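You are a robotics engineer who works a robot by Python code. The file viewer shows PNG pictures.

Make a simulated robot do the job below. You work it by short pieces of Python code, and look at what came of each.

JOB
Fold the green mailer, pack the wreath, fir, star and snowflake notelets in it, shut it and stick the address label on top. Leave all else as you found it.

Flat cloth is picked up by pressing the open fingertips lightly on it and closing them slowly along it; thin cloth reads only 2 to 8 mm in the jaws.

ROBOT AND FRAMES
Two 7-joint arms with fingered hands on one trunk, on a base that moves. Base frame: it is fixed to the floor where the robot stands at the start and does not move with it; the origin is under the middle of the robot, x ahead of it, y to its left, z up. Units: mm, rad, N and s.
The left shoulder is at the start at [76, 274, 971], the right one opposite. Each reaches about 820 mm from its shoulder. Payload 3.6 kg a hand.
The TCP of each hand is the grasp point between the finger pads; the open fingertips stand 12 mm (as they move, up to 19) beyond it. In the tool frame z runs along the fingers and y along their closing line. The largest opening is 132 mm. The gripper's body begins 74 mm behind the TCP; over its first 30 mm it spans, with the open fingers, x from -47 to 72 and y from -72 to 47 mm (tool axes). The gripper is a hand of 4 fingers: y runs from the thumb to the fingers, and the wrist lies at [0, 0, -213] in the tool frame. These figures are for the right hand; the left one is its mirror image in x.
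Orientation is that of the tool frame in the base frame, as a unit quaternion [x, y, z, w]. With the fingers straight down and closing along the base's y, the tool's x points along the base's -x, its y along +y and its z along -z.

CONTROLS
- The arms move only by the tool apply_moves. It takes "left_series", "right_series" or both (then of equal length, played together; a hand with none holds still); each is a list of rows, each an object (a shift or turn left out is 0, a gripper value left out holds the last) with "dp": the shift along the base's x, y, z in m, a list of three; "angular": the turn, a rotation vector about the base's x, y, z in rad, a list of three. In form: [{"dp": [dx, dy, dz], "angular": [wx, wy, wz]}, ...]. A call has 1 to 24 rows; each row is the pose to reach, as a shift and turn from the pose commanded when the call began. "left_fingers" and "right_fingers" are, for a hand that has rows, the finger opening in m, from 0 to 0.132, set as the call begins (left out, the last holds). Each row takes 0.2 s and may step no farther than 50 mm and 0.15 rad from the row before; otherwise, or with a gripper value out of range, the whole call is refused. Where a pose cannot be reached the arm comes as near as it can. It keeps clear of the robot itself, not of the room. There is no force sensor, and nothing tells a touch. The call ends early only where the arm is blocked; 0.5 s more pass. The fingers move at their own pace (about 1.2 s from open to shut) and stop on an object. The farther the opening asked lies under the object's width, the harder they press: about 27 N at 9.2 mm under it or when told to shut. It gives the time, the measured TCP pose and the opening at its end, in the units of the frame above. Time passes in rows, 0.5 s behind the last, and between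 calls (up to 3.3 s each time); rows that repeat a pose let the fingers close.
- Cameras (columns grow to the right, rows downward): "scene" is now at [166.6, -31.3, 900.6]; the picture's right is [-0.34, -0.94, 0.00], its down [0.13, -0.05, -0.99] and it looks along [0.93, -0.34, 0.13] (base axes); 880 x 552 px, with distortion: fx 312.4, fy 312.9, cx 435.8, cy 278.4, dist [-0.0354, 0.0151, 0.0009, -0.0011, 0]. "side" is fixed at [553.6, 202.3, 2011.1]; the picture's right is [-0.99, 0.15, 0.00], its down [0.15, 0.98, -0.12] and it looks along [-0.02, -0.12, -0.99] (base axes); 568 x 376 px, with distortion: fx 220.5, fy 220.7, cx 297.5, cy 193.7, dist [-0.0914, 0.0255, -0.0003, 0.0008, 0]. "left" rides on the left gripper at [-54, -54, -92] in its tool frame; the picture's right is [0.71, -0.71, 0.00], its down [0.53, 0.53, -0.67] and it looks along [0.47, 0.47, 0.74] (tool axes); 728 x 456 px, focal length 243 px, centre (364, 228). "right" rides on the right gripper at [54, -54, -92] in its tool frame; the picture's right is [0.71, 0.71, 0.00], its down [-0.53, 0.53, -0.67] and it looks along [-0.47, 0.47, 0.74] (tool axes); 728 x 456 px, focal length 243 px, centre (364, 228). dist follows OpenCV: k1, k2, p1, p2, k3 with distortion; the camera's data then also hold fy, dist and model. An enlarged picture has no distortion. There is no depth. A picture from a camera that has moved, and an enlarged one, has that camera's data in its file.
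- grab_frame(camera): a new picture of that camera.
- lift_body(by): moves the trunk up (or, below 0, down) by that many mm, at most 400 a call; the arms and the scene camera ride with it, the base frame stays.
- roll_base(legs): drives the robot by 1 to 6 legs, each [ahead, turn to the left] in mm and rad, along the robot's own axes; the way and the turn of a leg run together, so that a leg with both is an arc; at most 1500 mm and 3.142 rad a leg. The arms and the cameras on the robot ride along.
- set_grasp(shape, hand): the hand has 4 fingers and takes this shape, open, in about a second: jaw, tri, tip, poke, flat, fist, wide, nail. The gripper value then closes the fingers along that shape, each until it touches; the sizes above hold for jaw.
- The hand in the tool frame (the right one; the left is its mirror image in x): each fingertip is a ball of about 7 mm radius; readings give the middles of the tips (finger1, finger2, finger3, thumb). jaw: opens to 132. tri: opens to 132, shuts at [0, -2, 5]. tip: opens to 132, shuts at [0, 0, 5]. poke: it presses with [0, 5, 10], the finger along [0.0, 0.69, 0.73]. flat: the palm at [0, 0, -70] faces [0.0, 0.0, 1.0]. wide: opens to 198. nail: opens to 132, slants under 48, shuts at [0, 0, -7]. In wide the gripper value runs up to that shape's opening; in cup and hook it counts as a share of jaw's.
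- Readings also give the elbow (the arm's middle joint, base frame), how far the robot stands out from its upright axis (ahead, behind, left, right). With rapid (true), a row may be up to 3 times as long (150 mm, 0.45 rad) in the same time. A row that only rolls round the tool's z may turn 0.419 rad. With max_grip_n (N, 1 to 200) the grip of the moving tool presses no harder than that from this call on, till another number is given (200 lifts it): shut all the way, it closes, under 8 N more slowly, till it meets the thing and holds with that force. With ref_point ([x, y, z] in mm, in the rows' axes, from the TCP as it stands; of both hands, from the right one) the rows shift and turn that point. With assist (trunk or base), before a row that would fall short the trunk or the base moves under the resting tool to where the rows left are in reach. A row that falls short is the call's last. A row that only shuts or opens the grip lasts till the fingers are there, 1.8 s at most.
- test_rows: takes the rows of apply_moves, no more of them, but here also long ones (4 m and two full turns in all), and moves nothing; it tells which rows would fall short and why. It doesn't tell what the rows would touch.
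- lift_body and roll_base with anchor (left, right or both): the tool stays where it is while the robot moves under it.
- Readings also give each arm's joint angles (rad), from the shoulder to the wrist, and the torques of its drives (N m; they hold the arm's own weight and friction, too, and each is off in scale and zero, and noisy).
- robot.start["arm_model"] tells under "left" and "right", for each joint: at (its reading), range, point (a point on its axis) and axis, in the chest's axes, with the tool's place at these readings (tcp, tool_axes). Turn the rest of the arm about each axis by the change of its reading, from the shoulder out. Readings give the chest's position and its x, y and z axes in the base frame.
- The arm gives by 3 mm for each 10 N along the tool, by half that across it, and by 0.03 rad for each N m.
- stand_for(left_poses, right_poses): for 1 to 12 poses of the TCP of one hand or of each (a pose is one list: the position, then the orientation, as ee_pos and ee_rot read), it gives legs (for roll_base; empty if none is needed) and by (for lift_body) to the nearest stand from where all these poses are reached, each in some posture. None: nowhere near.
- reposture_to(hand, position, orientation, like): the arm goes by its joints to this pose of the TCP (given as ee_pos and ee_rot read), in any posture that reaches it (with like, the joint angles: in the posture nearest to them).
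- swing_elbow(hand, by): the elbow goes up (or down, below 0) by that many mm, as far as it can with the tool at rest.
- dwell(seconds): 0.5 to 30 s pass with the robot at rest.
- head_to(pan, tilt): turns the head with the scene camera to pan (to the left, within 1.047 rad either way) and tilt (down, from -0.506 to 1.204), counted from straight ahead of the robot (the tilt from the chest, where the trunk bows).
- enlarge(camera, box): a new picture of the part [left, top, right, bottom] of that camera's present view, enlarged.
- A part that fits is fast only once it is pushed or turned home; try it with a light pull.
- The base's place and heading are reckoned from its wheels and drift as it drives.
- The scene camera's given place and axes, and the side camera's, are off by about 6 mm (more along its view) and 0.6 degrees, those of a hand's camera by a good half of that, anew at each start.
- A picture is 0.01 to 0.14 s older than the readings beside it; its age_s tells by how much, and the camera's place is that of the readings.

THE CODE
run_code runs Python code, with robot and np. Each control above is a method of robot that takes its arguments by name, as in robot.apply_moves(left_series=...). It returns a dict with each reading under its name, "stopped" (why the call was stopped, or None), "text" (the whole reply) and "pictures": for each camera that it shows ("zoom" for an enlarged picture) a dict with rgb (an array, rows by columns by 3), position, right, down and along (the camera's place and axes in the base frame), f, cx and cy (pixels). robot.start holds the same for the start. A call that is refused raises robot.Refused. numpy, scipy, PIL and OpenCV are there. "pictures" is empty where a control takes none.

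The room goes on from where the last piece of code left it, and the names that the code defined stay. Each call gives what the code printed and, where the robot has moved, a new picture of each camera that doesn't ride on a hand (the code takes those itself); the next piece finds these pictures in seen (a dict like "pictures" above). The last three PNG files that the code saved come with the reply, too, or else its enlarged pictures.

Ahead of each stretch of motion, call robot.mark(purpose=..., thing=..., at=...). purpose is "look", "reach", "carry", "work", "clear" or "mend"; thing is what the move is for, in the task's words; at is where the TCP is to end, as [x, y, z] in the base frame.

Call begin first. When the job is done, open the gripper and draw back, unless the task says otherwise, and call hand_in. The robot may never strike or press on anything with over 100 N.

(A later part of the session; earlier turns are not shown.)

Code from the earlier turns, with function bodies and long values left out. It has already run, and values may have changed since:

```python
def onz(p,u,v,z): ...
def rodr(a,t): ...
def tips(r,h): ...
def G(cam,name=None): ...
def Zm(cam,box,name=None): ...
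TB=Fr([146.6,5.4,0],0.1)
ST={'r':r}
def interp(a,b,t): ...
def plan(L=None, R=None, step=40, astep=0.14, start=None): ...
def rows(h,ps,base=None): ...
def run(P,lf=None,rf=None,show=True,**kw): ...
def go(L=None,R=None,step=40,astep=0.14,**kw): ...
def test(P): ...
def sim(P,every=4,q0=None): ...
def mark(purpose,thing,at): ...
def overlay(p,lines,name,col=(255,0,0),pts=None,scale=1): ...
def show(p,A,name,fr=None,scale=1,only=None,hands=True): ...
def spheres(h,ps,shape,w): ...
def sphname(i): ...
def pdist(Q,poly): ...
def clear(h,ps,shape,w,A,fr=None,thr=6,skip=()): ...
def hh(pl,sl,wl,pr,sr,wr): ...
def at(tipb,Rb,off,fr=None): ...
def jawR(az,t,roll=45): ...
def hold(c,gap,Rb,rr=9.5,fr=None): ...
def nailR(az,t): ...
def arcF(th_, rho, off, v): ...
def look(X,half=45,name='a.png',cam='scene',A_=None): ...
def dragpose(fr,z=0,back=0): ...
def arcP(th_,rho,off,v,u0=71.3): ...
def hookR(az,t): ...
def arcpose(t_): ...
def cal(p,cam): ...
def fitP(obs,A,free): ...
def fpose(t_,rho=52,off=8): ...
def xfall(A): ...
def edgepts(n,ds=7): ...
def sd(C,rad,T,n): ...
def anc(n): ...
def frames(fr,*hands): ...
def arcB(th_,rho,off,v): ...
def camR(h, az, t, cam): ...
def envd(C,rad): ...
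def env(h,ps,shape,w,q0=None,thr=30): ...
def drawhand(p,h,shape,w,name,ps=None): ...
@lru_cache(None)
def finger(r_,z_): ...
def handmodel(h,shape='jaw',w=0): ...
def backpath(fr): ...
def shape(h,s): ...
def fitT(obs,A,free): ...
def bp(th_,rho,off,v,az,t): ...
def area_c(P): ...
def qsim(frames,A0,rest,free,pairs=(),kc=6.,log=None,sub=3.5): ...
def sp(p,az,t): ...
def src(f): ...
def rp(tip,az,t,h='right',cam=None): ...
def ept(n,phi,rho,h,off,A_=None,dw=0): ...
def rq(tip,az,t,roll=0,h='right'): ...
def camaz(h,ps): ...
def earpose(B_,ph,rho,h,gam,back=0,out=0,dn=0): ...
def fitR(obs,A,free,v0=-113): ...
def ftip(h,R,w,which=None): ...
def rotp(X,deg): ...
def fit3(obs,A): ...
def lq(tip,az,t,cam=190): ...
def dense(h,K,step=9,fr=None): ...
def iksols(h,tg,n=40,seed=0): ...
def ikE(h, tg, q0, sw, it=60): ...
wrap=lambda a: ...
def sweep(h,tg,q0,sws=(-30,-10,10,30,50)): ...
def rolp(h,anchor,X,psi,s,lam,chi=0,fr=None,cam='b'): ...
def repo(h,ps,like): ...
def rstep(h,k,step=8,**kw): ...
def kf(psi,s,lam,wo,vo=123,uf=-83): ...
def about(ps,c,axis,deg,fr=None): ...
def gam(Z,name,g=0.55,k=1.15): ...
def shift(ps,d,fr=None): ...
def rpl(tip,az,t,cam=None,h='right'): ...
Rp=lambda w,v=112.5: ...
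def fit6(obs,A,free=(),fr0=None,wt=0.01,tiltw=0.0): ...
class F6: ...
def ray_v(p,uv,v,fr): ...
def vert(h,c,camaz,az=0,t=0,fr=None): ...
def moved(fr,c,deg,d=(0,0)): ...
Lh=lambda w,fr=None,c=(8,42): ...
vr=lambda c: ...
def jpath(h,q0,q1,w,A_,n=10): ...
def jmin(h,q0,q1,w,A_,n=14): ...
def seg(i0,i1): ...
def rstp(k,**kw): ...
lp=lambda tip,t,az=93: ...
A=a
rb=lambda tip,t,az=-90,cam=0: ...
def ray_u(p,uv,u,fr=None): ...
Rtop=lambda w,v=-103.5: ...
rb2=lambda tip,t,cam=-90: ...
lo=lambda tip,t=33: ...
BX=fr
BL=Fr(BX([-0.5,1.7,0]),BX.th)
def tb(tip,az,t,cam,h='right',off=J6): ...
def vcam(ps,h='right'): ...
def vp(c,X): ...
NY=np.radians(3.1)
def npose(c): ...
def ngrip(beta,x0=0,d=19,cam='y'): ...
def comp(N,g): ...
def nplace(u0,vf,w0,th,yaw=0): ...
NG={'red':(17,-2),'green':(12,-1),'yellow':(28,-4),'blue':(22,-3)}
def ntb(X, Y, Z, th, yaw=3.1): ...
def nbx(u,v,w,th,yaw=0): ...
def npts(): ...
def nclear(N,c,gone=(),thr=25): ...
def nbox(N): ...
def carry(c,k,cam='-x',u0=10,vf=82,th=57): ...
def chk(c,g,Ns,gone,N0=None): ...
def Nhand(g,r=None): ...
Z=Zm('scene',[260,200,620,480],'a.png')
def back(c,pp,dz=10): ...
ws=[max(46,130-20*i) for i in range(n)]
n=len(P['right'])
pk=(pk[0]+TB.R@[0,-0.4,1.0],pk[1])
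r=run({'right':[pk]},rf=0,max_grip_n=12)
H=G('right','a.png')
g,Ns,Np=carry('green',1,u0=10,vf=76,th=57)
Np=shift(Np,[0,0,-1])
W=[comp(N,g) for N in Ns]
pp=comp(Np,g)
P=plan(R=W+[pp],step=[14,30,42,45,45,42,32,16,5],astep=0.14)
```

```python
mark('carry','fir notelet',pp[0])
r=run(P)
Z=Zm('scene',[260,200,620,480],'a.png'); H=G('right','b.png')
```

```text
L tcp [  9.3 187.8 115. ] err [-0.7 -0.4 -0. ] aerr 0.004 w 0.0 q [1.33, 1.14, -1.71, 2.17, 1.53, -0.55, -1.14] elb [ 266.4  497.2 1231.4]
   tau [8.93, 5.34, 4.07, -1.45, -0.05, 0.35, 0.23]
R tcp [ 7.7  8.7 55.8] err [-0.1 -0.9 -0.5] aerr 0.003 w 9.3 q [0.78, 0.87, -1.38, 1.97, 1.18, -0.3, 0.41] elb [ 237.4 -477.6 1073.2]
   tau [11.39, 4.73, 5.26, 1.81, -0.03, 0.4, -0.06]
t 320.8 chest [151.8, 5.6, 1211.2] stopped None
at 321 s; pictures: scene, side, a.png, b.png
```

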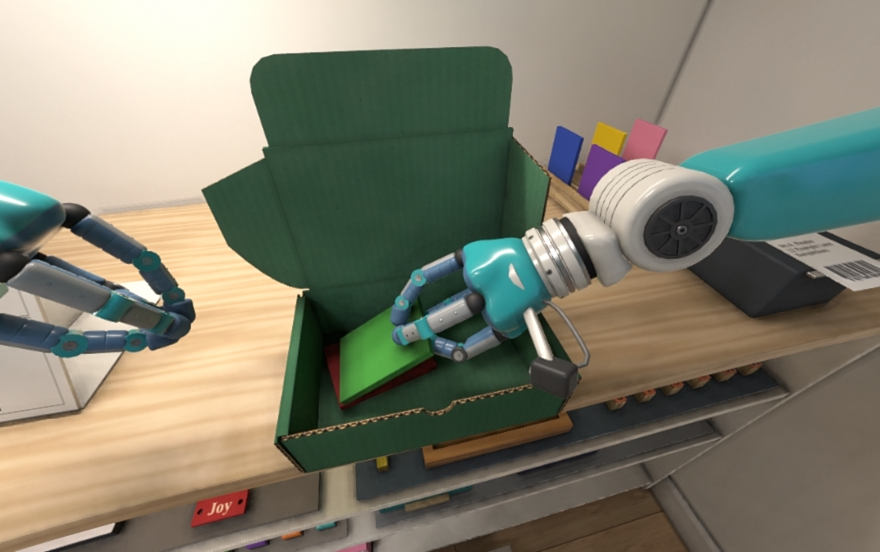

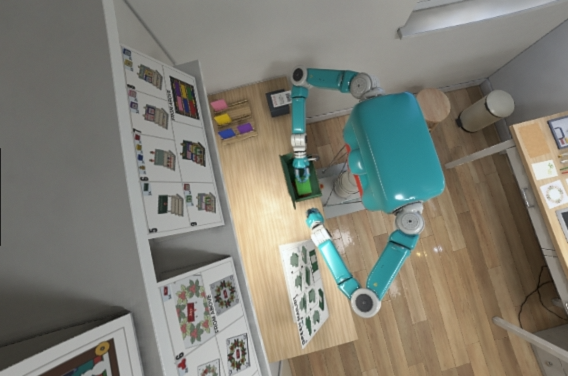

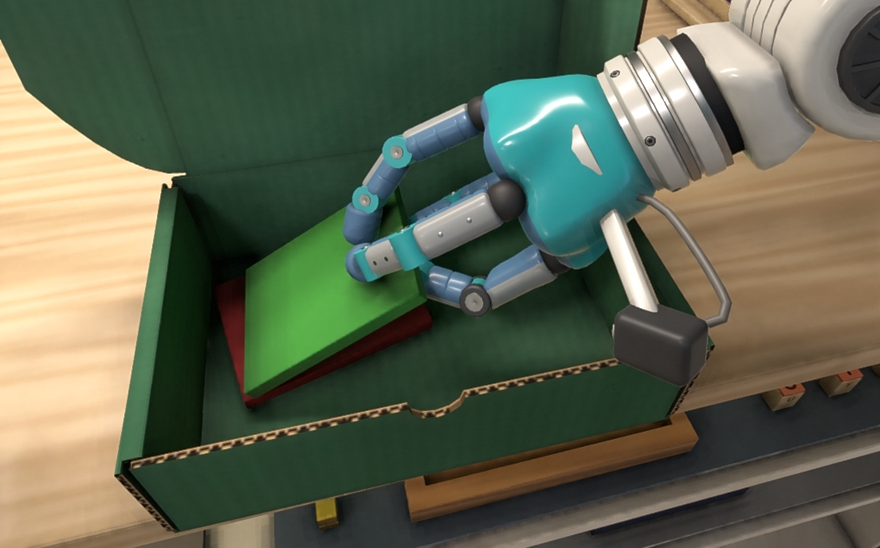

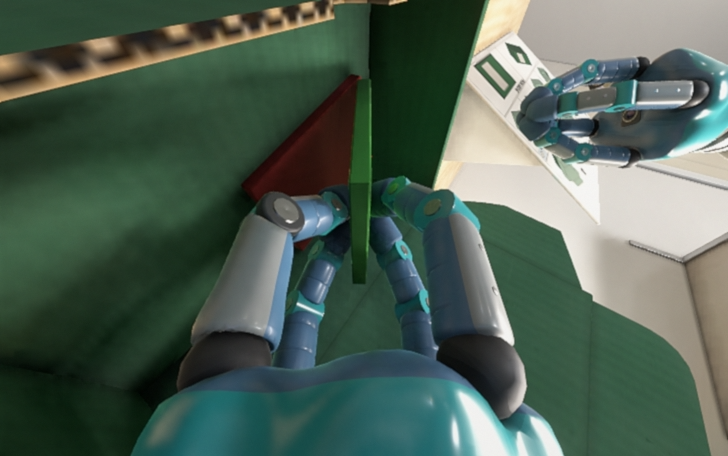

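```python
mark('clear','fir notelet',shift(pp,[0,0,5])[0])
r=run({'right':[shift(pp,[0,0,d]) for d in (0,0,0,1,3,5)]},rf=122)
print(BL.inv(tips(r,'right')))
Z=Zm('scene',[260,200,620,480],'a.png'); H=G('right','b.png')
```

```text
L tcp [  9.3 187.9 114.9] err [-0.7 -0.3 -0.1] aerr 0.004 w 0.0 q [1.34, 1.14, -1.71, 2.17, 1.53, -0.55, -1.14] elb [ 266.4  497.2 1231.4]
   tau [8.84, 5.52, 4.02, -1.48, -0.03, 0.32, 0.21]
R tcp [ 8.2  9.5 61. ] err [ 0.4 -0.2 -0.3] aerr 0.001 w 122.1 q [0.78, 0.87, -1.37, 1.99, 1.17, -0.31, 0.42] elb [ 239.4 -477.2 1076.1]
   tau [11.74, 4.55, 5.92, 2.16, 0.02, 0.36, -0.05]
t 323.9 chest [151.9, 5.7, 1211.2] stopped None
[[-38.4  44.4  94.4]
 [ 56.9  32.6 102.9]
 [ 56.3 -19.4  22.5]
 [-38.4  -8.4  13.4]]
at 324 s; pictures: scene, side, a.png, b.png
```

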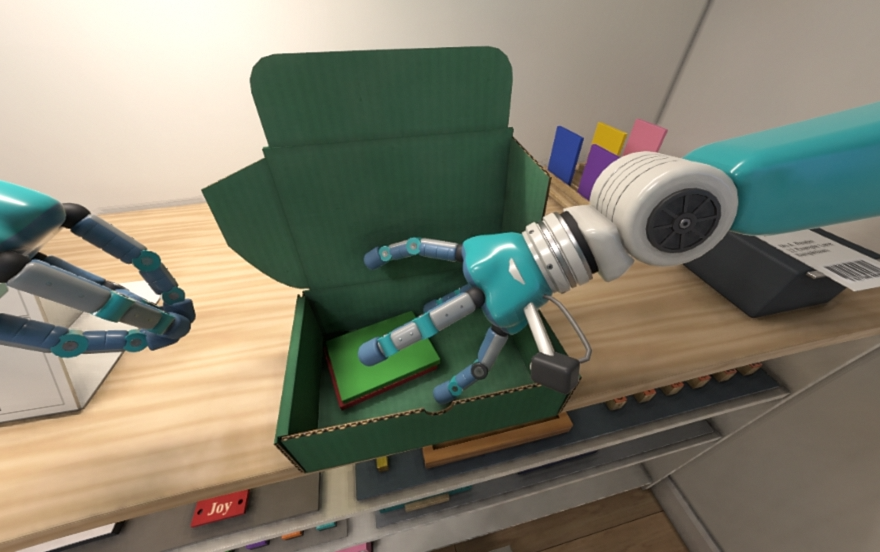

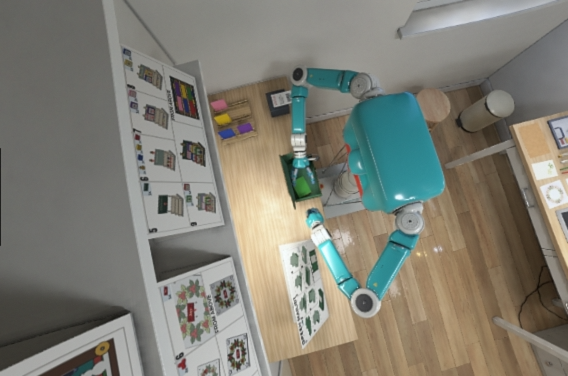

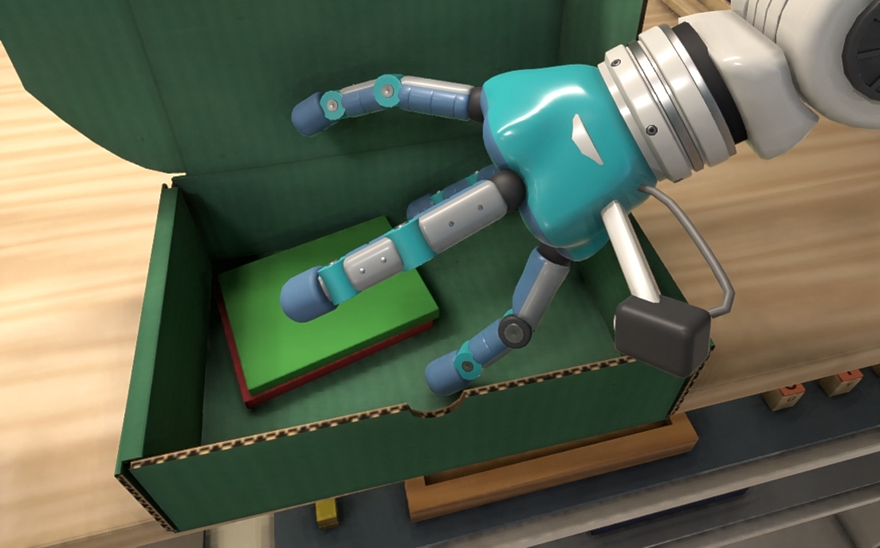

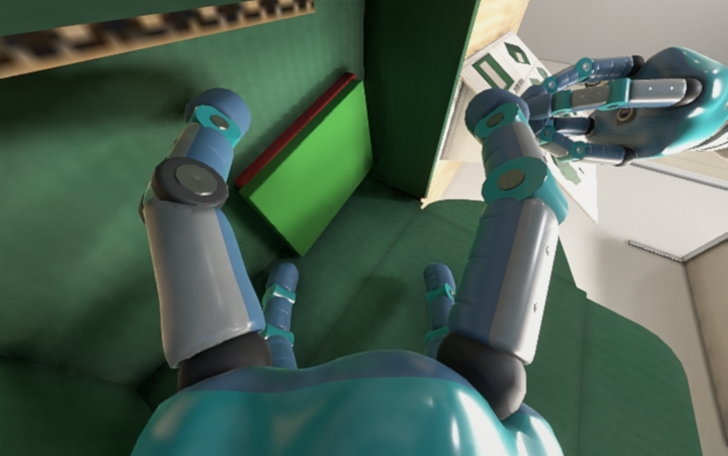

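```python
for uv in [(218,274),(385,216),(439,308),(250,390)]: print(BX.inv(onz(Z,*uv,802.8+14)))
g,pk,pre,W=back('yellow',pp)
W[3]=(W[3][0]+TB.R@[0,-5,-5],W[3][1])
P=plan(R=W,step=[20,35,48,48,42],astep=0.145); n=len(P['right']); print(n)
ws=[max(46,122-20*i) for i in range(n)]
env('right',P['right']+[pk],'jaw',ws,thr=45)
for i,(p_,w) in enumerate(zip(P['right'],ws)):
    b=clear('right',p_,'jaw',w,A,thr=14)
    C,rad=spheres('right',p_,'jaw',w); Q=(TB.inv(C)-[586,-388,860])@rodr([0,0,1],NY); d=(np.linalg.norm(np.maximum(abs(Q)-[37,3.8,52],0),axis=1)-rad).min()
    if b or d<40: print(i,w,b,'purple %.0f'%d)
test({'right':P['right']+[pk]}); sim({'right':P['right']+[pk]})
```

```text
[47.7 96.7 14. ]
[68.4 -0.4 14. ]
[ -1.9 -16.6  14. ]
[-24.7  80.1  14. ]
19
right ik err 0.1 joint margins [1.63, 0.99, 1.16, 0.25, 0.49, 1.09, 2.01] {'notelets': '-8@19 f15', 'rack': '45@19 f111', 'wallR': '34@7 arm3', 'table': '24@0 th11'}
0 122 ['B:f311 10'] purple 239
15 46 [] purple 30
16 46 [] purple 32
every row is in reach
right fingertips at the last pose, as now bent (base frame): [[833.0, -356.0, 869.0], [916.0, -343.0, 915.0], [930.0, -438.0, 914.0], [847.0, -451.0, 870.0]]
r 0 tcp [351.2 -41.7 877.5] e 0.0 [0.79, 0.9, -1.35, 2.02, 1.17, -0.33, 0.44] elb [ 237.4 -480.8 1079.9] wr [ 324.4 -218.9  992.4]
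r 4 tcp [330.7 -94.3 939.1] e 0.1 [0.84, 1.16, -1.33, 2.25, 1.33, -0.32, 0.4] elb [ 212.3 -531.5 1142.9] wr [ 303.8 -271.6 1054. ]
r 8 tcp [ 350.4 -258.   949.8] e 0.0 [0.57, 1.55, -1.03, 2.13, 2.32, -0.54, -0.69] elb [ 114.7 -585.1 1209.2] wr [ 316.9 -422.8 1080.3]
r 12 tcp [ 460.7 -371.9  972.4] e 0.0 [0.85, 1.55, -1.09, 1.83, 1.99, -0.78, -0.52] elb [ 141.6 -576.8 1235.5] wr [ 397.7 -473.5 1148.5]
r 16 tcp [ 612.6 -440.1  951.2] e 0.0 [1.08, 1.18, -1.18, 1.21, 1.66, -0.92, -0.61] elb [ 243.2 -519.2 1196.1] wr [ 524.5 -478.3 1141.2]
r 19 tcp [ 688.6 -474.2  896.6] e 0.0 [1.15, 0.77, -1.18, 0.47, 1.63, -0.86, -0.99] elb [ 313.2 -422.  1152.2] wr [ 588.8 -479.6 1084.6]
at 324 s; pictures: scene, side
```

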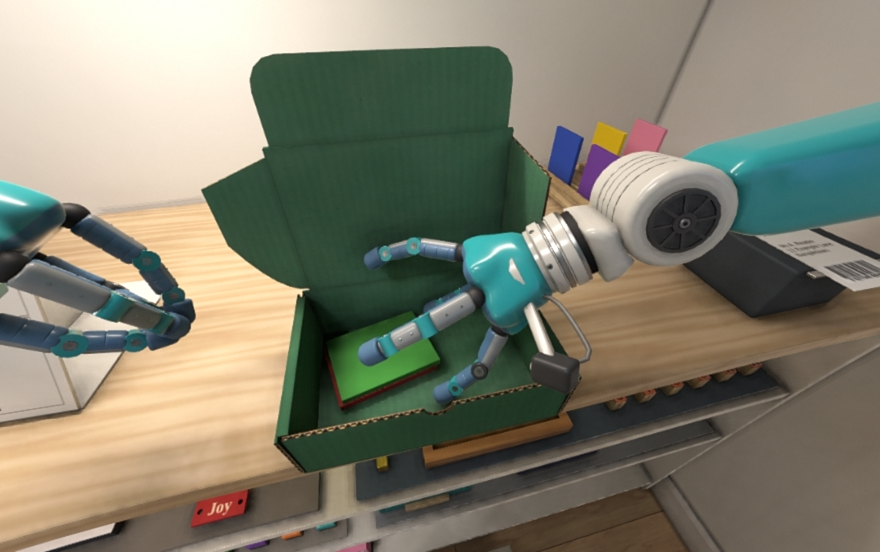

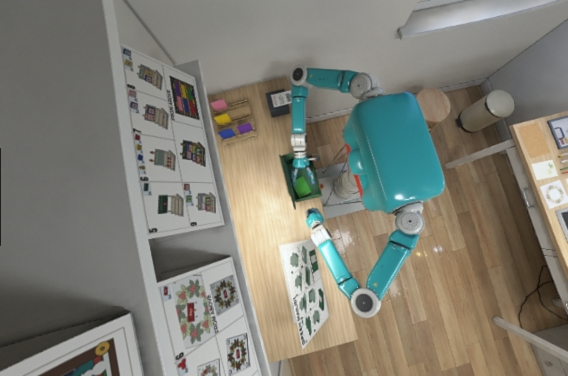

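```python
mark('reach','star notelet',pk[0])
r=run(P,rf=46)
H=G('right'); overlay(H,nbox(npose('yellow'))+nbox(npose('blue')),'a.png',pts=tips(ST['r'],'right'),scale=1.5)
```

```text
L tcp [  9.9 187.5 115.7] err [-0.1 -0.8  0.7] aerr 0.004 w 0.0 q [1.34, 1.14, -1.7, 2.17, 1.53, -0.56, -1.14] elb [ 262.9  499.8 1234.2]
   tau [9.4, 5.93, 4.18, -1.21, 0.07, 0.36, 0.14]
R tcp [ 338.6 -430.2  138.1] err [0.9 0.6 0.3] aerr 0.010 w 46.5 q [1.18, 0.86, -1.12, 0.62, 1.55, -0.95, -0.89] elb [ 306.6 -442.3 1172.2]
   tau [19.4, 7.77, 3.66, 0.07, -0.12, 0.3, -0.06]
t 328.2 chest [152.5, 5.8, 1210.2] stopped None
at 328 s; pictures: scene, side, a.png
```

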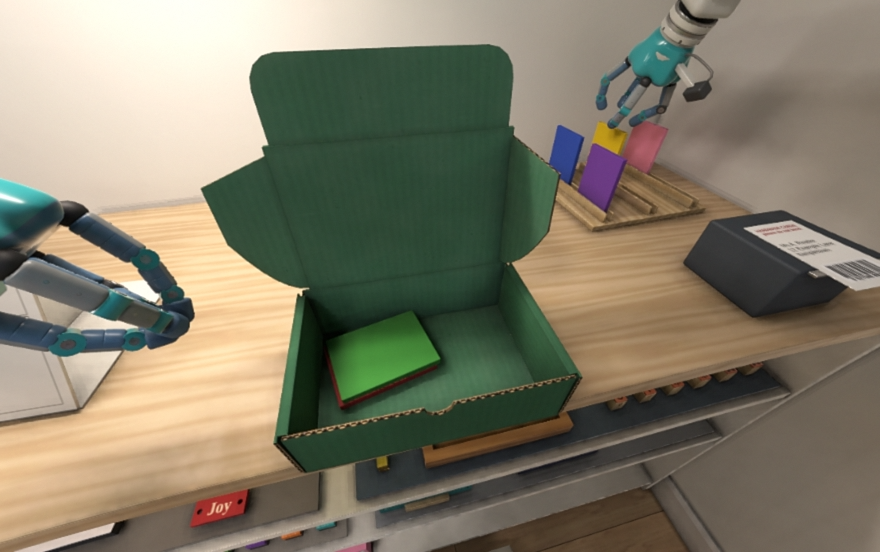

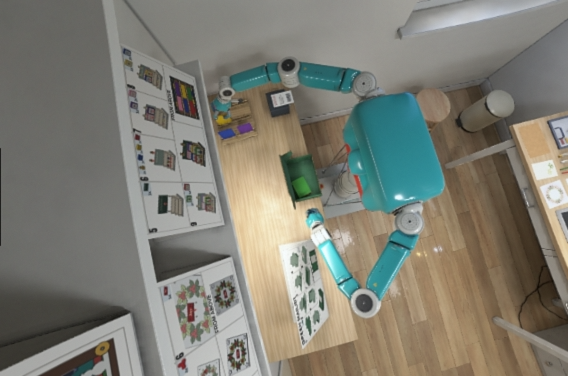

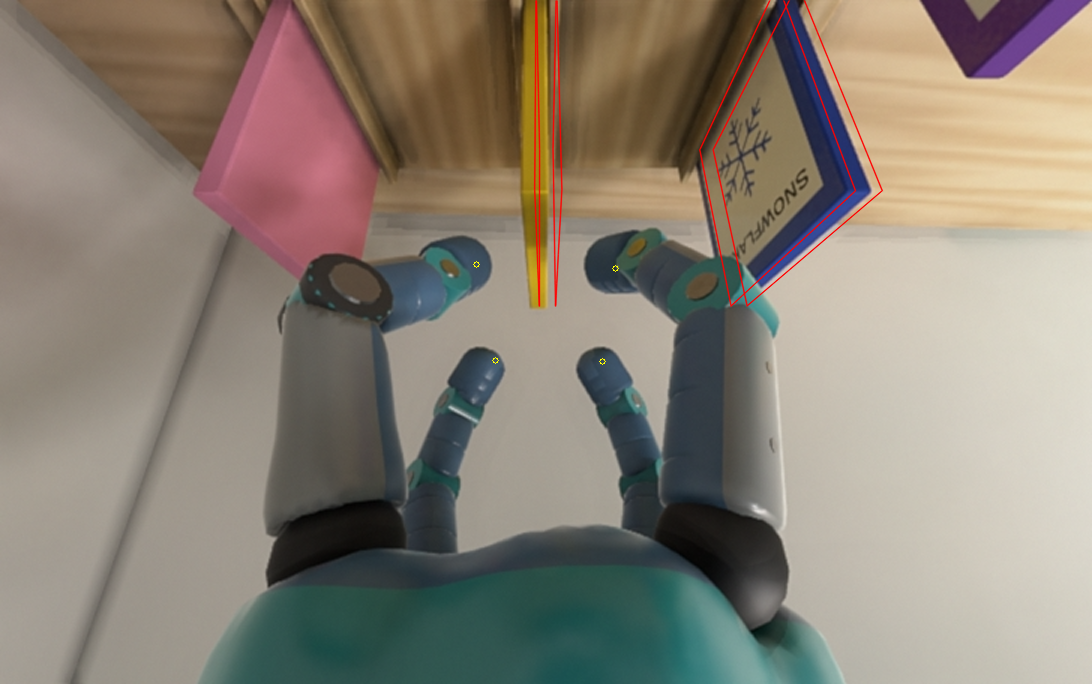

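```python
pk=(pk[0]+TB.R@[0,-0.6,0.5],pk[1])
r=go(R=[pk],step=15,show=False)
r=run({'right':[pk]},rf=0,max_grip_n=12)
print(np.round(r['right_fingertips'],1).tolist())
H=G('right','a.png')
Z=Zm('scene',[180,20,620,500]); A['dR']=58; show(gam(Z,'b.png'),A,'b.png',hands=False,only=['dR','dL','lid','tuck','F'])
g,Ns,Np=carry('yellow',2,u0=16,vf=70,th=55); Np=shift(Np,[0,0,-1.3]); W=[comp(N,g) for N in Ns]; pp=comp(Np,g)
chk('yellow',g,Ns+[Np],['red','green'])
P=plan(R=W+[pp],step=[14,30,42,45,45,42,32,16,5],astep=0.14); print(len(P['right'])); test(P)
for d,w in zip((-1,-1,0,2,4,6),[20,45,70,92,115,130]): print(w,clear('right',shift(pp,[0,0,d]),'jaw',w,A,thr=10),BL.inv(spheres('right',shift(pp,[0,0,d]),'jaw',w)[0][[35,47]]).round().tolist())
```

```text
L tcp [ 10.  187.3 115.2] err [ 0.  -0.9  0.2] aerr 0.005 w 0.0 q [1.33, 1.14, -1.7, 2.17, 1.53, -0.56, -1.14] elb [ 265.8  498.7 1232.6]
   tau [8.85, 5.55, 4.06, -1.53, -0.03, 0.36, 0.19]
R tcp [ 337.8 -432.    93.4] err [ 0.2 -0.5 -0.9] aerr 0.008 w 10.8 q [1.14, 0.76, -1.09, 0.46, 1.57, -0.88, -1.0] elb [ 311.9 -422.7 1150.5]
   tau [19.8, 7.39, 3.29, 0.2, 0.11, 0.31, -0.14]
t 331.3 chest [152.7, 5.7, 1210.2] stopped None
[[13.2, 0.4, 4.5], [-0.5, 12.4, 4.4], [-9.9, -0.1, 4.7], [-0.4, -9.4, 5.1]]
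right ik err 0.2 joint margins [0.8, 0.86, 0.87, 0.15, 0.01, 1.09, 1.44] {'notelets': '-8@0 f19', 'wallR': '24@28 arm3'}
29
every row is in reach
right fingertips at the last pose, as now bent (base frame): [[495.0, 9.0, 872.0], [512.0, 5.0, 876.0], [512.0, -4.0, 862.0], [499.0, 0.0, 858.0]]
20 [] [[22.0, -3.0, 56.0], [2.0, 6.0, 49.0]]
45 [] [[30.0, -12.0, 51.0], [-6.0, 4.0, 40.0]]
70 [] [[38.0, -20.0, 47.0], [-14.0, 2.0, 31.0]]
92 [] [[45.0, -28.0, 45.0], [-21.0, 1.0, 25.0]]
115 [] [[52.0, -36.0, 42.0], [-28.0, -1.0, 18.0]]
130 ['base:th11 6', 'B:f311 10', 'table:th11 9'] [[57.0, -41.0, 41.0], [-33.0, -2.0, 14.0]]
at 331 s; pictures: scene, side, a.png, b.png
```

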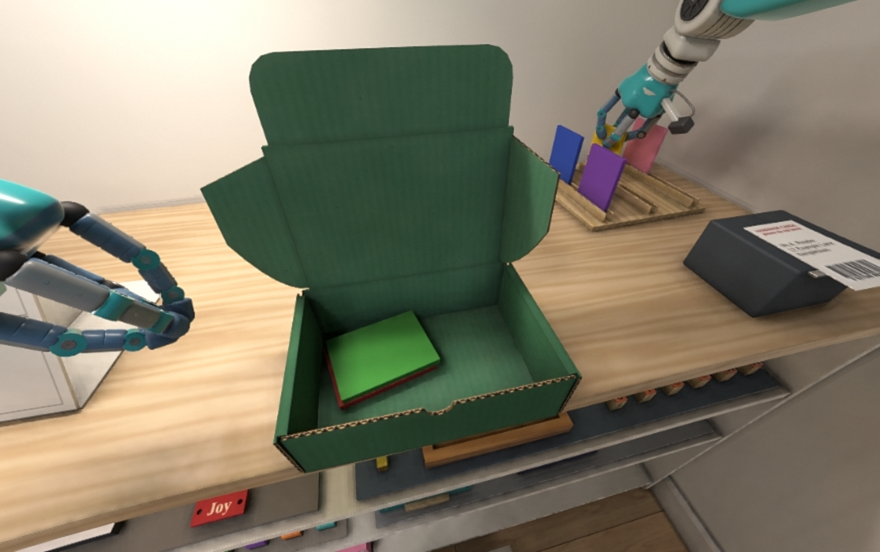

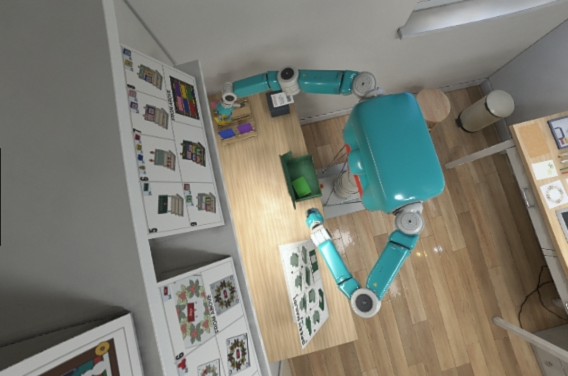

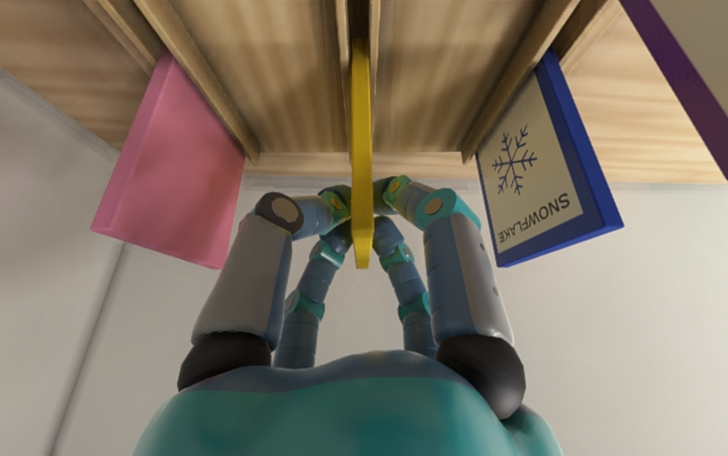

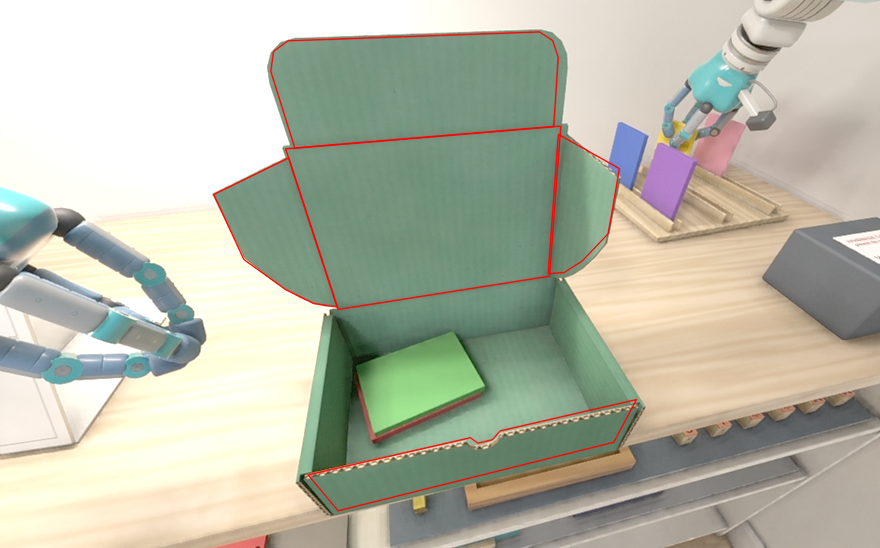

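```python
def carry2(c,k,u0,vf,th,yw):
    g,Ns,Np=carry(c,k,u0=u0,vf=vf,th=th); w0=1+7.6*k
    Ns[3]=ntb(390,-345 if c=='yellow' else -315,965,56,yw)
    Ns[4:7]=[nbx(-20,-225,134,70,yw),nbx(-18,-75,128,70,yw),shift(nplace(u0,vf,w0,61,yw/2),[-8,-8,34])]
    return g,Ns,Np
g,Ns,Np=carry2('yellow',2,12,70,55,7); Np=shift(Np,[0,0,-1.3]); W=[comp(N,g) for N in Ns]; pp=comp(Np,g)
chk('yellow',g,Ns+[Np],['red','green'])
P=plan(R=W+[pp],step=[14,30,42,45,45,42,32,16,5],astep=0.14); print(len(P['right'])); test(P); sim(P,every=3)
for d,w in zip((-1,-1,0,2,4,6),[20,45,70,92,115,130]): print(w,clear('right',shift(pp,[0,0,d]),'jaw',w,A,thr=10),BL.inv(spheres('right',shift(pp,[0,0,d]),'jaw',w)[0][[35,47]]).round().tolist())
```

```text
right ik err 0.2 joint margins [1.09, 0.89, 0.85, 0.24, 0.0, 1.09, 1.59] {'notelets': '-8@0 f19', 'wallR': '25@29 arm3'}
30
every row is in reach
right fingertips at the last pose, as now bent (base frame): [[491.0, 9.0, 872.0], [509.0, 4.0, 876.0], [508.0, -4.0, 862.0], [495.0, 0.0, 858.0]]
r 0 tcp [ 688.6 -474.6  907.6] e 0.0 [1.14, 0.8, -1.1, 0.54, 1.55, -0.89, -0.94] elb [ 309.4 -431.9 1154.4] wr [ 588.8 -480.  1095.6]
r 3 tcp [ 665.2 -475.3  937.4] e 0.1 [1.12, 0.99, -1.14, 0.89, 1.49, -0.92, -0.73] elb [ 280.  -480.1 1174.4] wr [ 565.4 -480.6 1125.4]
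r 6 tcp [ 586.  -473.9  961.6] e 0.0 [0.99, 1.31, -1.1, 1.39, 1.53, -0.88, -0.52] elb [ 207.4 -546.3 1203.8] wr [ 487.1 -495.6 1148.9]
r 9 tcp [ 488.3 -463.4  981. ] e 0.0 [0.74, 1.62, -0.98, 1.71, 1.93, -0.72, -0.63] elb [ 119.7 -583.  1242.4] wr [ 392.  -532.9 1157.7]
r 12 tcp [ 424.6 -385.5  966.4] e 0.0 [0.45, 1.67, -0.87, 1.89, 2.48, -0.56, -0.98] elb [  88.7 -589.9 1237.2] wr [ 337.7 -519.1 1107.6]
r 15 tcp [ 361.  -308.8  948.3] e 0.1 [0.06, 1.54, -0.62, 2.03, 2.79, -0.52, -1.28] elb [  57.9 -593.7 1186.2] wr [ 282.8 -484.  1040.6]
r 18 tcp [ 318.8 -221.8  930.2] e 0.0 [0.03, 1.36, -0.72, 2.17, 2.76, -0.36, -1.33] elb [  53.  -583.4 1126.5] wr [ 244.2 -410.6  994.6]
r 21 tcp [ 318.5 -109.3  925.7] e 0.0 [0.47, 1.17, -1.22, 2.27, 2.61, 0.07, -1.17] elb [ 143.7 -549.9 1091.9] wr [ 243.9 -298.   990.1]
r 24 tcp [342.5 -56.3 896.6] e 0.0 [0.82, 0.97, -1.57, 2.22, 2.77, 0.45, -1.25] elb [ 232.7 -496.  1094.7] wr [ 255.6 -227.9  987.8]
r 27 tcp [349.2 -42.8 876. ] e 0.0 [0.95, 0.86, -1.71, 2.2, 2.82, 0.66, -1.22] elb [ 267.4 -463.  1100.3] wr [ 251.7 -198.4  983.9]
r 29 tcp [349.2 -42.8 868.5] e 0.0 [0.94, 0.85, -1.71, 2.18, 2.8, 0.65, -1.22] elb [ 265.  -462.3 1094.7] wr [ 251.7 -198.4  976.4]
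20 [] [[18.0, -3.0, 56.0], [-2.0, 6.0, 49.0]]
45 [] [[26.0, -12.0, 51.0], [-10.0, 4.0, 40.0]]
70 [] [[34.0, -20.0, 47.0], [-18.0, 2.0, 31.0]]
92 ['F:th2 9'] [[41.0, -28.0, 45.0], [-25.0, 1.0, 25.0]]
115 ['F:th4 9'] [[48.0, -36.0, 42.0], [-32.0, -1.0, 18.0]]
130 ['base:th11 6', 'F:th3 10', 'table:th11 9'] [[53.0, -41.0, 41.0], [-37.0, -2.0, 14.0]]
at 331 s; pictures: scene, side
```

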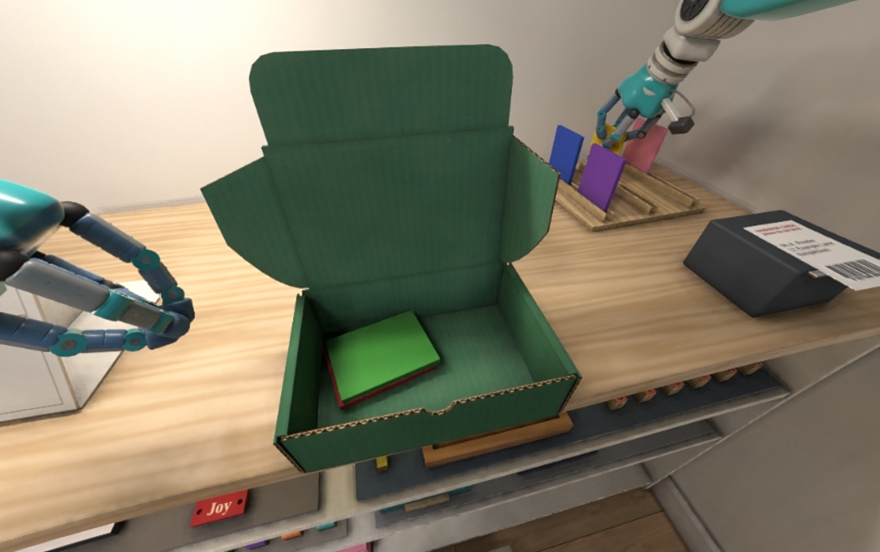

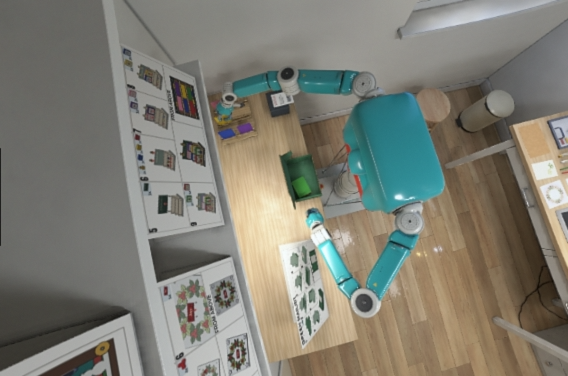

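```python
def carry3(c,k,u0,vf,th,yw,tc,wc,uc=-16):
    g,Ns,Np=carry(c,k,u0=u0,vf=vf,th=th); w0=1+7.6*k
    Ns[3]=ntb(395,-345 if c=='yellow' else -315,972,tc-14,yw)
    Ns[4:7]=[nbx(uc,-225,wc+4,tc,yw),nbx(uc,-75,wc,tc,yw),shift(nplace(u0,vf,w0,th+2,yw/2),[-8,-8,34])]
    return g,Ns,Np
for yw,tc,wc in [(12,58,140),(14,62,134),(10,54,146)]:
    g,Ns,Np=carry3('yellow',2,13,70,55,yw,tc,wc); Np=shift(Np,[0,0,-1.3]); W=[comp(N,g) for N in Ns]; pp=comp(Np,g)
    print(yw,tc,wc); chk('yellow',g,Ns+[Np],['red','green'])
    P=plan(R=W+[pp],step=[14,30,42,45,45,42,32,16,5],astep=0.14); print(len(P['right'])); sim({'right':P['right']},every=5)
```

```text
12 58 140
right ik err 0.2 joint margins [1.31, 0.88, 0.67, 0.16, 0.16, 1.09, 1.75] {'notelets': '-8@0 f19', 'wallR': '26@33 arm3'}
29
r 0 tcp [ 688.6 -474.6  907.6] e 0.0 [1.14, 0.8, -1.1, 0.54, 1.55, -0.89, -0.94] elb [ 309.4 -431.9 1154.4] wr [ 588.8 -480.  1095.6]
r 5 tcp [ 618.6 -477.4  955.1] e 0.0 [1.06, 1.2, -1.14, 1.24, 1.45, -0.91, -0.54] elb [ 237.1 -524.8 1195.1] wr [ 518.8 -482.8 1143.1]
r 10 tcp [ 462.9 -431.6  976.1] e 0.0 [0.66, 1.66, -0.96, 1.81, 2.06, -0.66, -0.7] elb [ 107.6 -585.7 1245.4] wr [ 372.  -522.7 1145.7]
r 15 tcp [ 343.6 -286.3  946.4] e 0.0 [0.25, 1.62, -0.82, 2.14, 2.64, -0.43, -1.19] elb [  75.  -592.9 1211.2] wr [ 279.  -455.2 1058.7]
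r 20 tcp [ 319.8 -111.4  934.9] e 0.0 [1.14, 1.22, -1.86, 2.36, 2.4, 0.29, -0.83] elb [ 233.1 -528.  1196.2] wr [ 258.  -289.1 1034.6]
r 25 tcp [350.2 -42.8 879.8] e 0.0 [1.18, 0.81, -1.94, 2.2, 2.67, 0.74, -0.92] elb [ 303.3 -437.1 1143.5] wr [ 252.7 -198.4  987.7]
r 28 tcp [350.2 -42.8 868.5] e 0.0 [1.15, 0.8, -1.94, 2.17, 2.64, 0.73, -0.91] elb [ 300.9 -436.2 1134.3] wr [ 252.7 -198.4  976.4]
14 62 134
right ik err 0.2 joint margins [1.29, 0.9, 0.71, 0.22, 0.12, 1.09, 1.68] {'notelets': '-8@0 f19', 'wallR': '27@31 arm3'}
29
r 0 tcp [ 688.6 -474.6  907.6] e 0.0 [1.14, 0.8, -1.1, 0.54, 1.55, -0.89, -0.94] elb [ 309.4 -431.9 1154.4] wr [ 588.8 -480.  1095.6]
r 5 tcp [ 618.6 -477.4  955.1] e 0.0 [1.06, 1.2, -1.14, 1.24, 1.45, -0.91, -0.54] elb [ 237.1 -524.8 1195.1] wr [ 518.8 -482.8 1143.1]
r 10 tcp [ 462.7 -431.5  976.2] e 0.0 [0.66, 1.65, -0.95, 1.79, 2.1, -0.67, -0.73] elb [ 108.  -585.7 1243.8] wr [ 373.4 -526.2 1144.7]
r 15 tcp [ 343.1 -286.1  943.2] e 0.0 [0.22, 1.57, -0.8, 2.08, 2.72, -0.53, -1.28] elb [  75.5 -592.4 1196.4] wr [ 286.4 -464.4 1044.8]
r 20 tcp [ 319.2 -111.2  929.8] e 0.1 [0.87, 1.23, -1.58, 2.29, 2.39, 0.11, -0.89] elb [ 201.2 -543.2 1156.9] wr [ 265.4 -297.3 1018.2]
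r 25 tcp [350.2 -42.8 879.8] e 0.0 [1.13, 0.83, -1.89, 2.2, 2.71, 0.72, -0.99] elb [ 295.3 -444.7 1133.8] wr [ 252.7 -198.4  987.7]
r 28 tcp [350.2 -42.8 868.5] e 0.0 [1.1, 0.82, -1.89, 2.17, 2.68, 0.71, -0.98] elb [ 292.6 -443.7 1124.8] wr [ 252.7 -198.4  976.4]
10 54 146
right ik err 0.2 joint margins [1.35, 0.86, 0.51, 0.1, 0.22, 1.09, 1.89] {'notelets': '-8@0 f19', 'wallR': '26@34 arm3'}
29
r 0 tcp [ 688.6 -474.6  907.6] e 0.0 [1.14, 0.8, -1.1, 0.54, 1.55, -0.89, -0.94] elb [ 309.4 -431.9 1154.4] wr [ 588.8 -480.  1095.6]
r 5 tcp [ 618.6 -477.4  955.1] e 0.0 [1.06, 1.2, -1.14, 1.24, 1.45, -0.91, -0.54] elb [ 237.1 -524.8 1195.1] wr [ 518.8 -482.8 1143.1]
r 10 tcp [ 463.  -431.7  975.9] e 0.0 [0.67, 1.66, -0.97, 1.82, 2.02, -0.65, -0.65] elb [ 107.4 -585.6 1247. ] wr [ 370.8 -519.1 1146.7]
r 15 tcp [ 344.1 -286.7  949.6] e 0.0 [0.3, 1.66, -0.87, 2.21, 2.5, -0.33, -1.04] elb [  76.2 -592.4 1226.2] wr [ 272.2 -445.2 1072.2]
r 20 tcp [ 320.2 -111.7  940. ] e 0.0 [1.36, 1.16, -2.08, 2.41, 2.47, 0.45, -0.82] elb [ 260.9 -505.8 1231.4] wr [ 250.9 -279.9 1050.6]
r 25 tcp [350.2 -42.8 879.8] e 0.0 [1.24, 0.78, -2.02, 2.2, 2.63, 0.77, -0.82] elb [ 313.5 -425.5 1156.5] wr [ 252.7 -198.4  987.7]
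r 28 tcp [350.2 -42.8 868.5] e 0.0 [1.21, 0.77, -2.02, 2.17, 2.6, 0.77, -0.81] elb [ 311.6 -424.6 1147.2] wr [ 252.7 -198.4  976.4]
at 331 s; pictures: none, as the robot has not moved
```

```python
g,Ns,Np=carry3('yellow',2,13,70,55,13,61,135); Np=shift(Np,[0,0,-1.3]); W=[comp(N,g) for N in Ns]; pp=comp(Np,g)
mark('carry','star notelet',pp[0])
r=go(R=W[:5],step=[14,30,42,45,45],astep=0.14)
P=plan(R=W[5:]+[pp],step=[42,32,16,5],astep=0.14)
ps=P['right']; txt=robot.test_rows(right_series=rows('right',ps))['text']; print(txt)
if not r['stopped'] and 'every row is in reach' in txt and r['right_width']>6:
    r=run(P)
Z=Zm('scene',[260,200,620,480],'a.png'); H=G('right','b.png')
```

```text
L tcp [  9.8 187.5 115.2] err [-0.2 -0.8  0.2] aerr 0.005 w 0.0 q [1.33, 1.14, -1.71, 2.17, 1.52, -0.55, -1.14] elb [ 264.7  498.8 1232.5]
   tau [9.32, 6.04, 4.05, -1.41, 0.04, 0.32, 0.21]
R tcp [ -26.8 -211.1  131. ] err [-1.1  1.  -0.8] aerr 0.004 w 10.9 q [0.0, 1.44, -0.6, 2.13, 2.52, -0.51, -1.12] elb [  52.1 -589.  1157. ]
   tau [6.01, 10.11, 5.51, 1.3, 0.48, -0.02, -0.1]
t 335.2 chest [152.3, 5.5, 1212.2] stopped None
every row is in reach
right fingertips at the last pose, as now bent (base frame): [[492.0, 9.0, 872.0], [510.0, 4.0, 876.0], [508.0, -4.0, 863.0], [496.0, -1.0, 860.0]]
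L tcp [  9.7 187.4 115.3] err [-0.3 -0.9  0.3] aerr 0.004 w 0.0 q [1.33, 1.14, -1.71, 2.17, 1.52, -0.55, -1.14] elb [ 265.5  499.6 1234.8]
   tau [9.05, 5.56, 3.99, -1.5, -0.04, 0.37, 0.22]
R tcp [ 6.4  6.  65.9] err [0.3 0.2 0.2] aerr 0.005 w 10.3 q [1.22, 0.77, -2.02, 2.17, 2.61, 0.77, -0.8] elb [ 313.5 -425.2 1152.6]
   tau [13.72, 2.9, 4.56, 1.65, -0.46, 0.03, -0.1]
t 338.3 chest [152.3, 5.4, 1212.2] stopped None
at 338 s; pictures: scene, side, a.png, b.png
```

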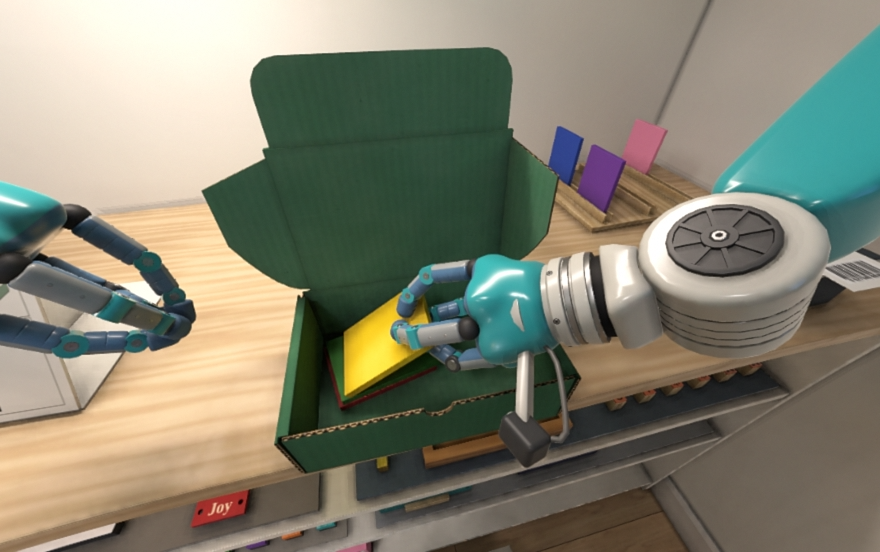

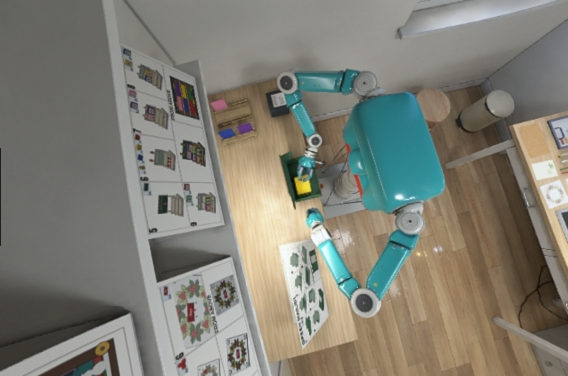

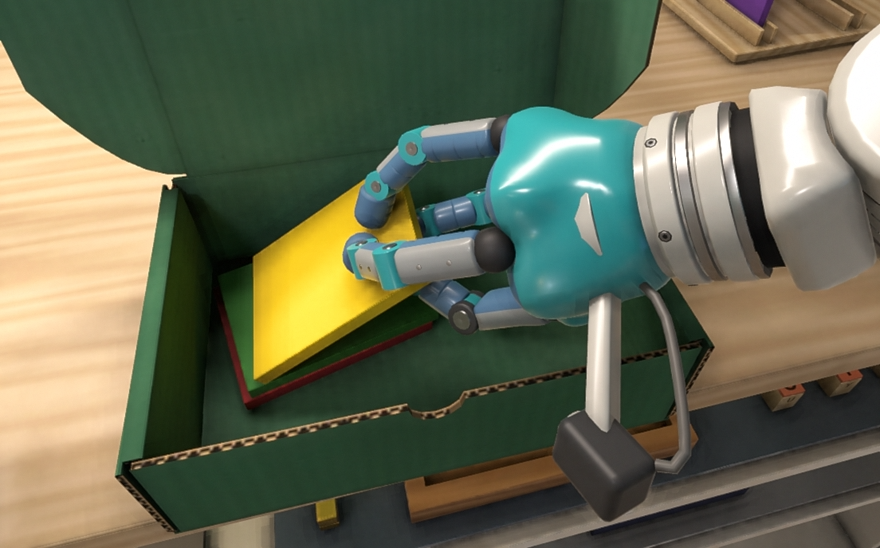

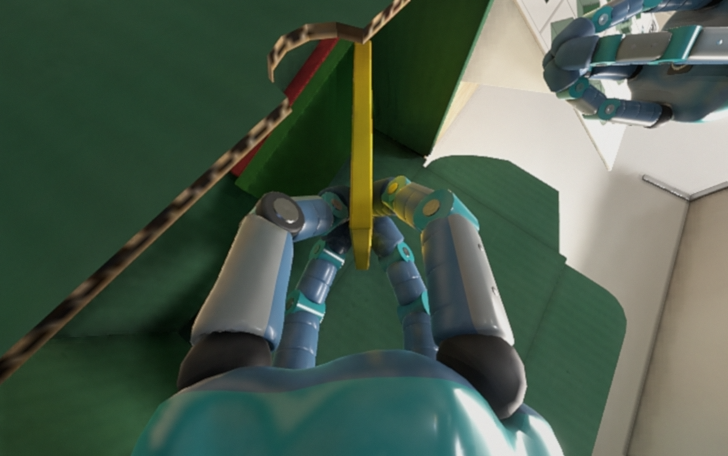

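```python
mark('clear','star notelet',shift(pp,[0,0,4])[0])
r=run({'right':[shift(pp,[0,0,d]) for d in (-1,-1,-1,0,2,4)]},rf=120)
print(BL.inv(tips(r,'right')))
Z=Zm('scene',[260,200,620,480],'a.png'); H=G('right','b.png')
```

```text
L tcp [  9.9 187.5 115.3] err [-0.1 -0.8  0.3] aerr 0.005 w 0.0 q [1.33, 1.14, -1.71, 2.17, 1.52, -0.55, -1.14] elb [ 265.5  499.6 1234.8]
   tau [8.74, 5.63, 4.06, -1.47, -0.01, 0.37, 0.22]
R tcp [ 6.   6.3 69.4] err [-0.   0.5 -0.3] aerr 0.003 w 116.1 q [1.23, 0.77, -2.02, 2.18, 2.62, 0.77, -0.81] elb [ 312.6 -425.3 1155.3]
   tau [13.14, 4.15, 4.72, 1.78, -0.67, 0.12, -0.06]
t 340.0 chest [152.3, 5.6, 1212.2] stopped None
[[-33.   53.9  92.9]
 [ 50.7  16.9 117. ]
 [ 49.7 -36.7  40.7]
 [-32.2   0.4  15.6]]
at 340 s; pictures: scene, side, a.png, b.png
```

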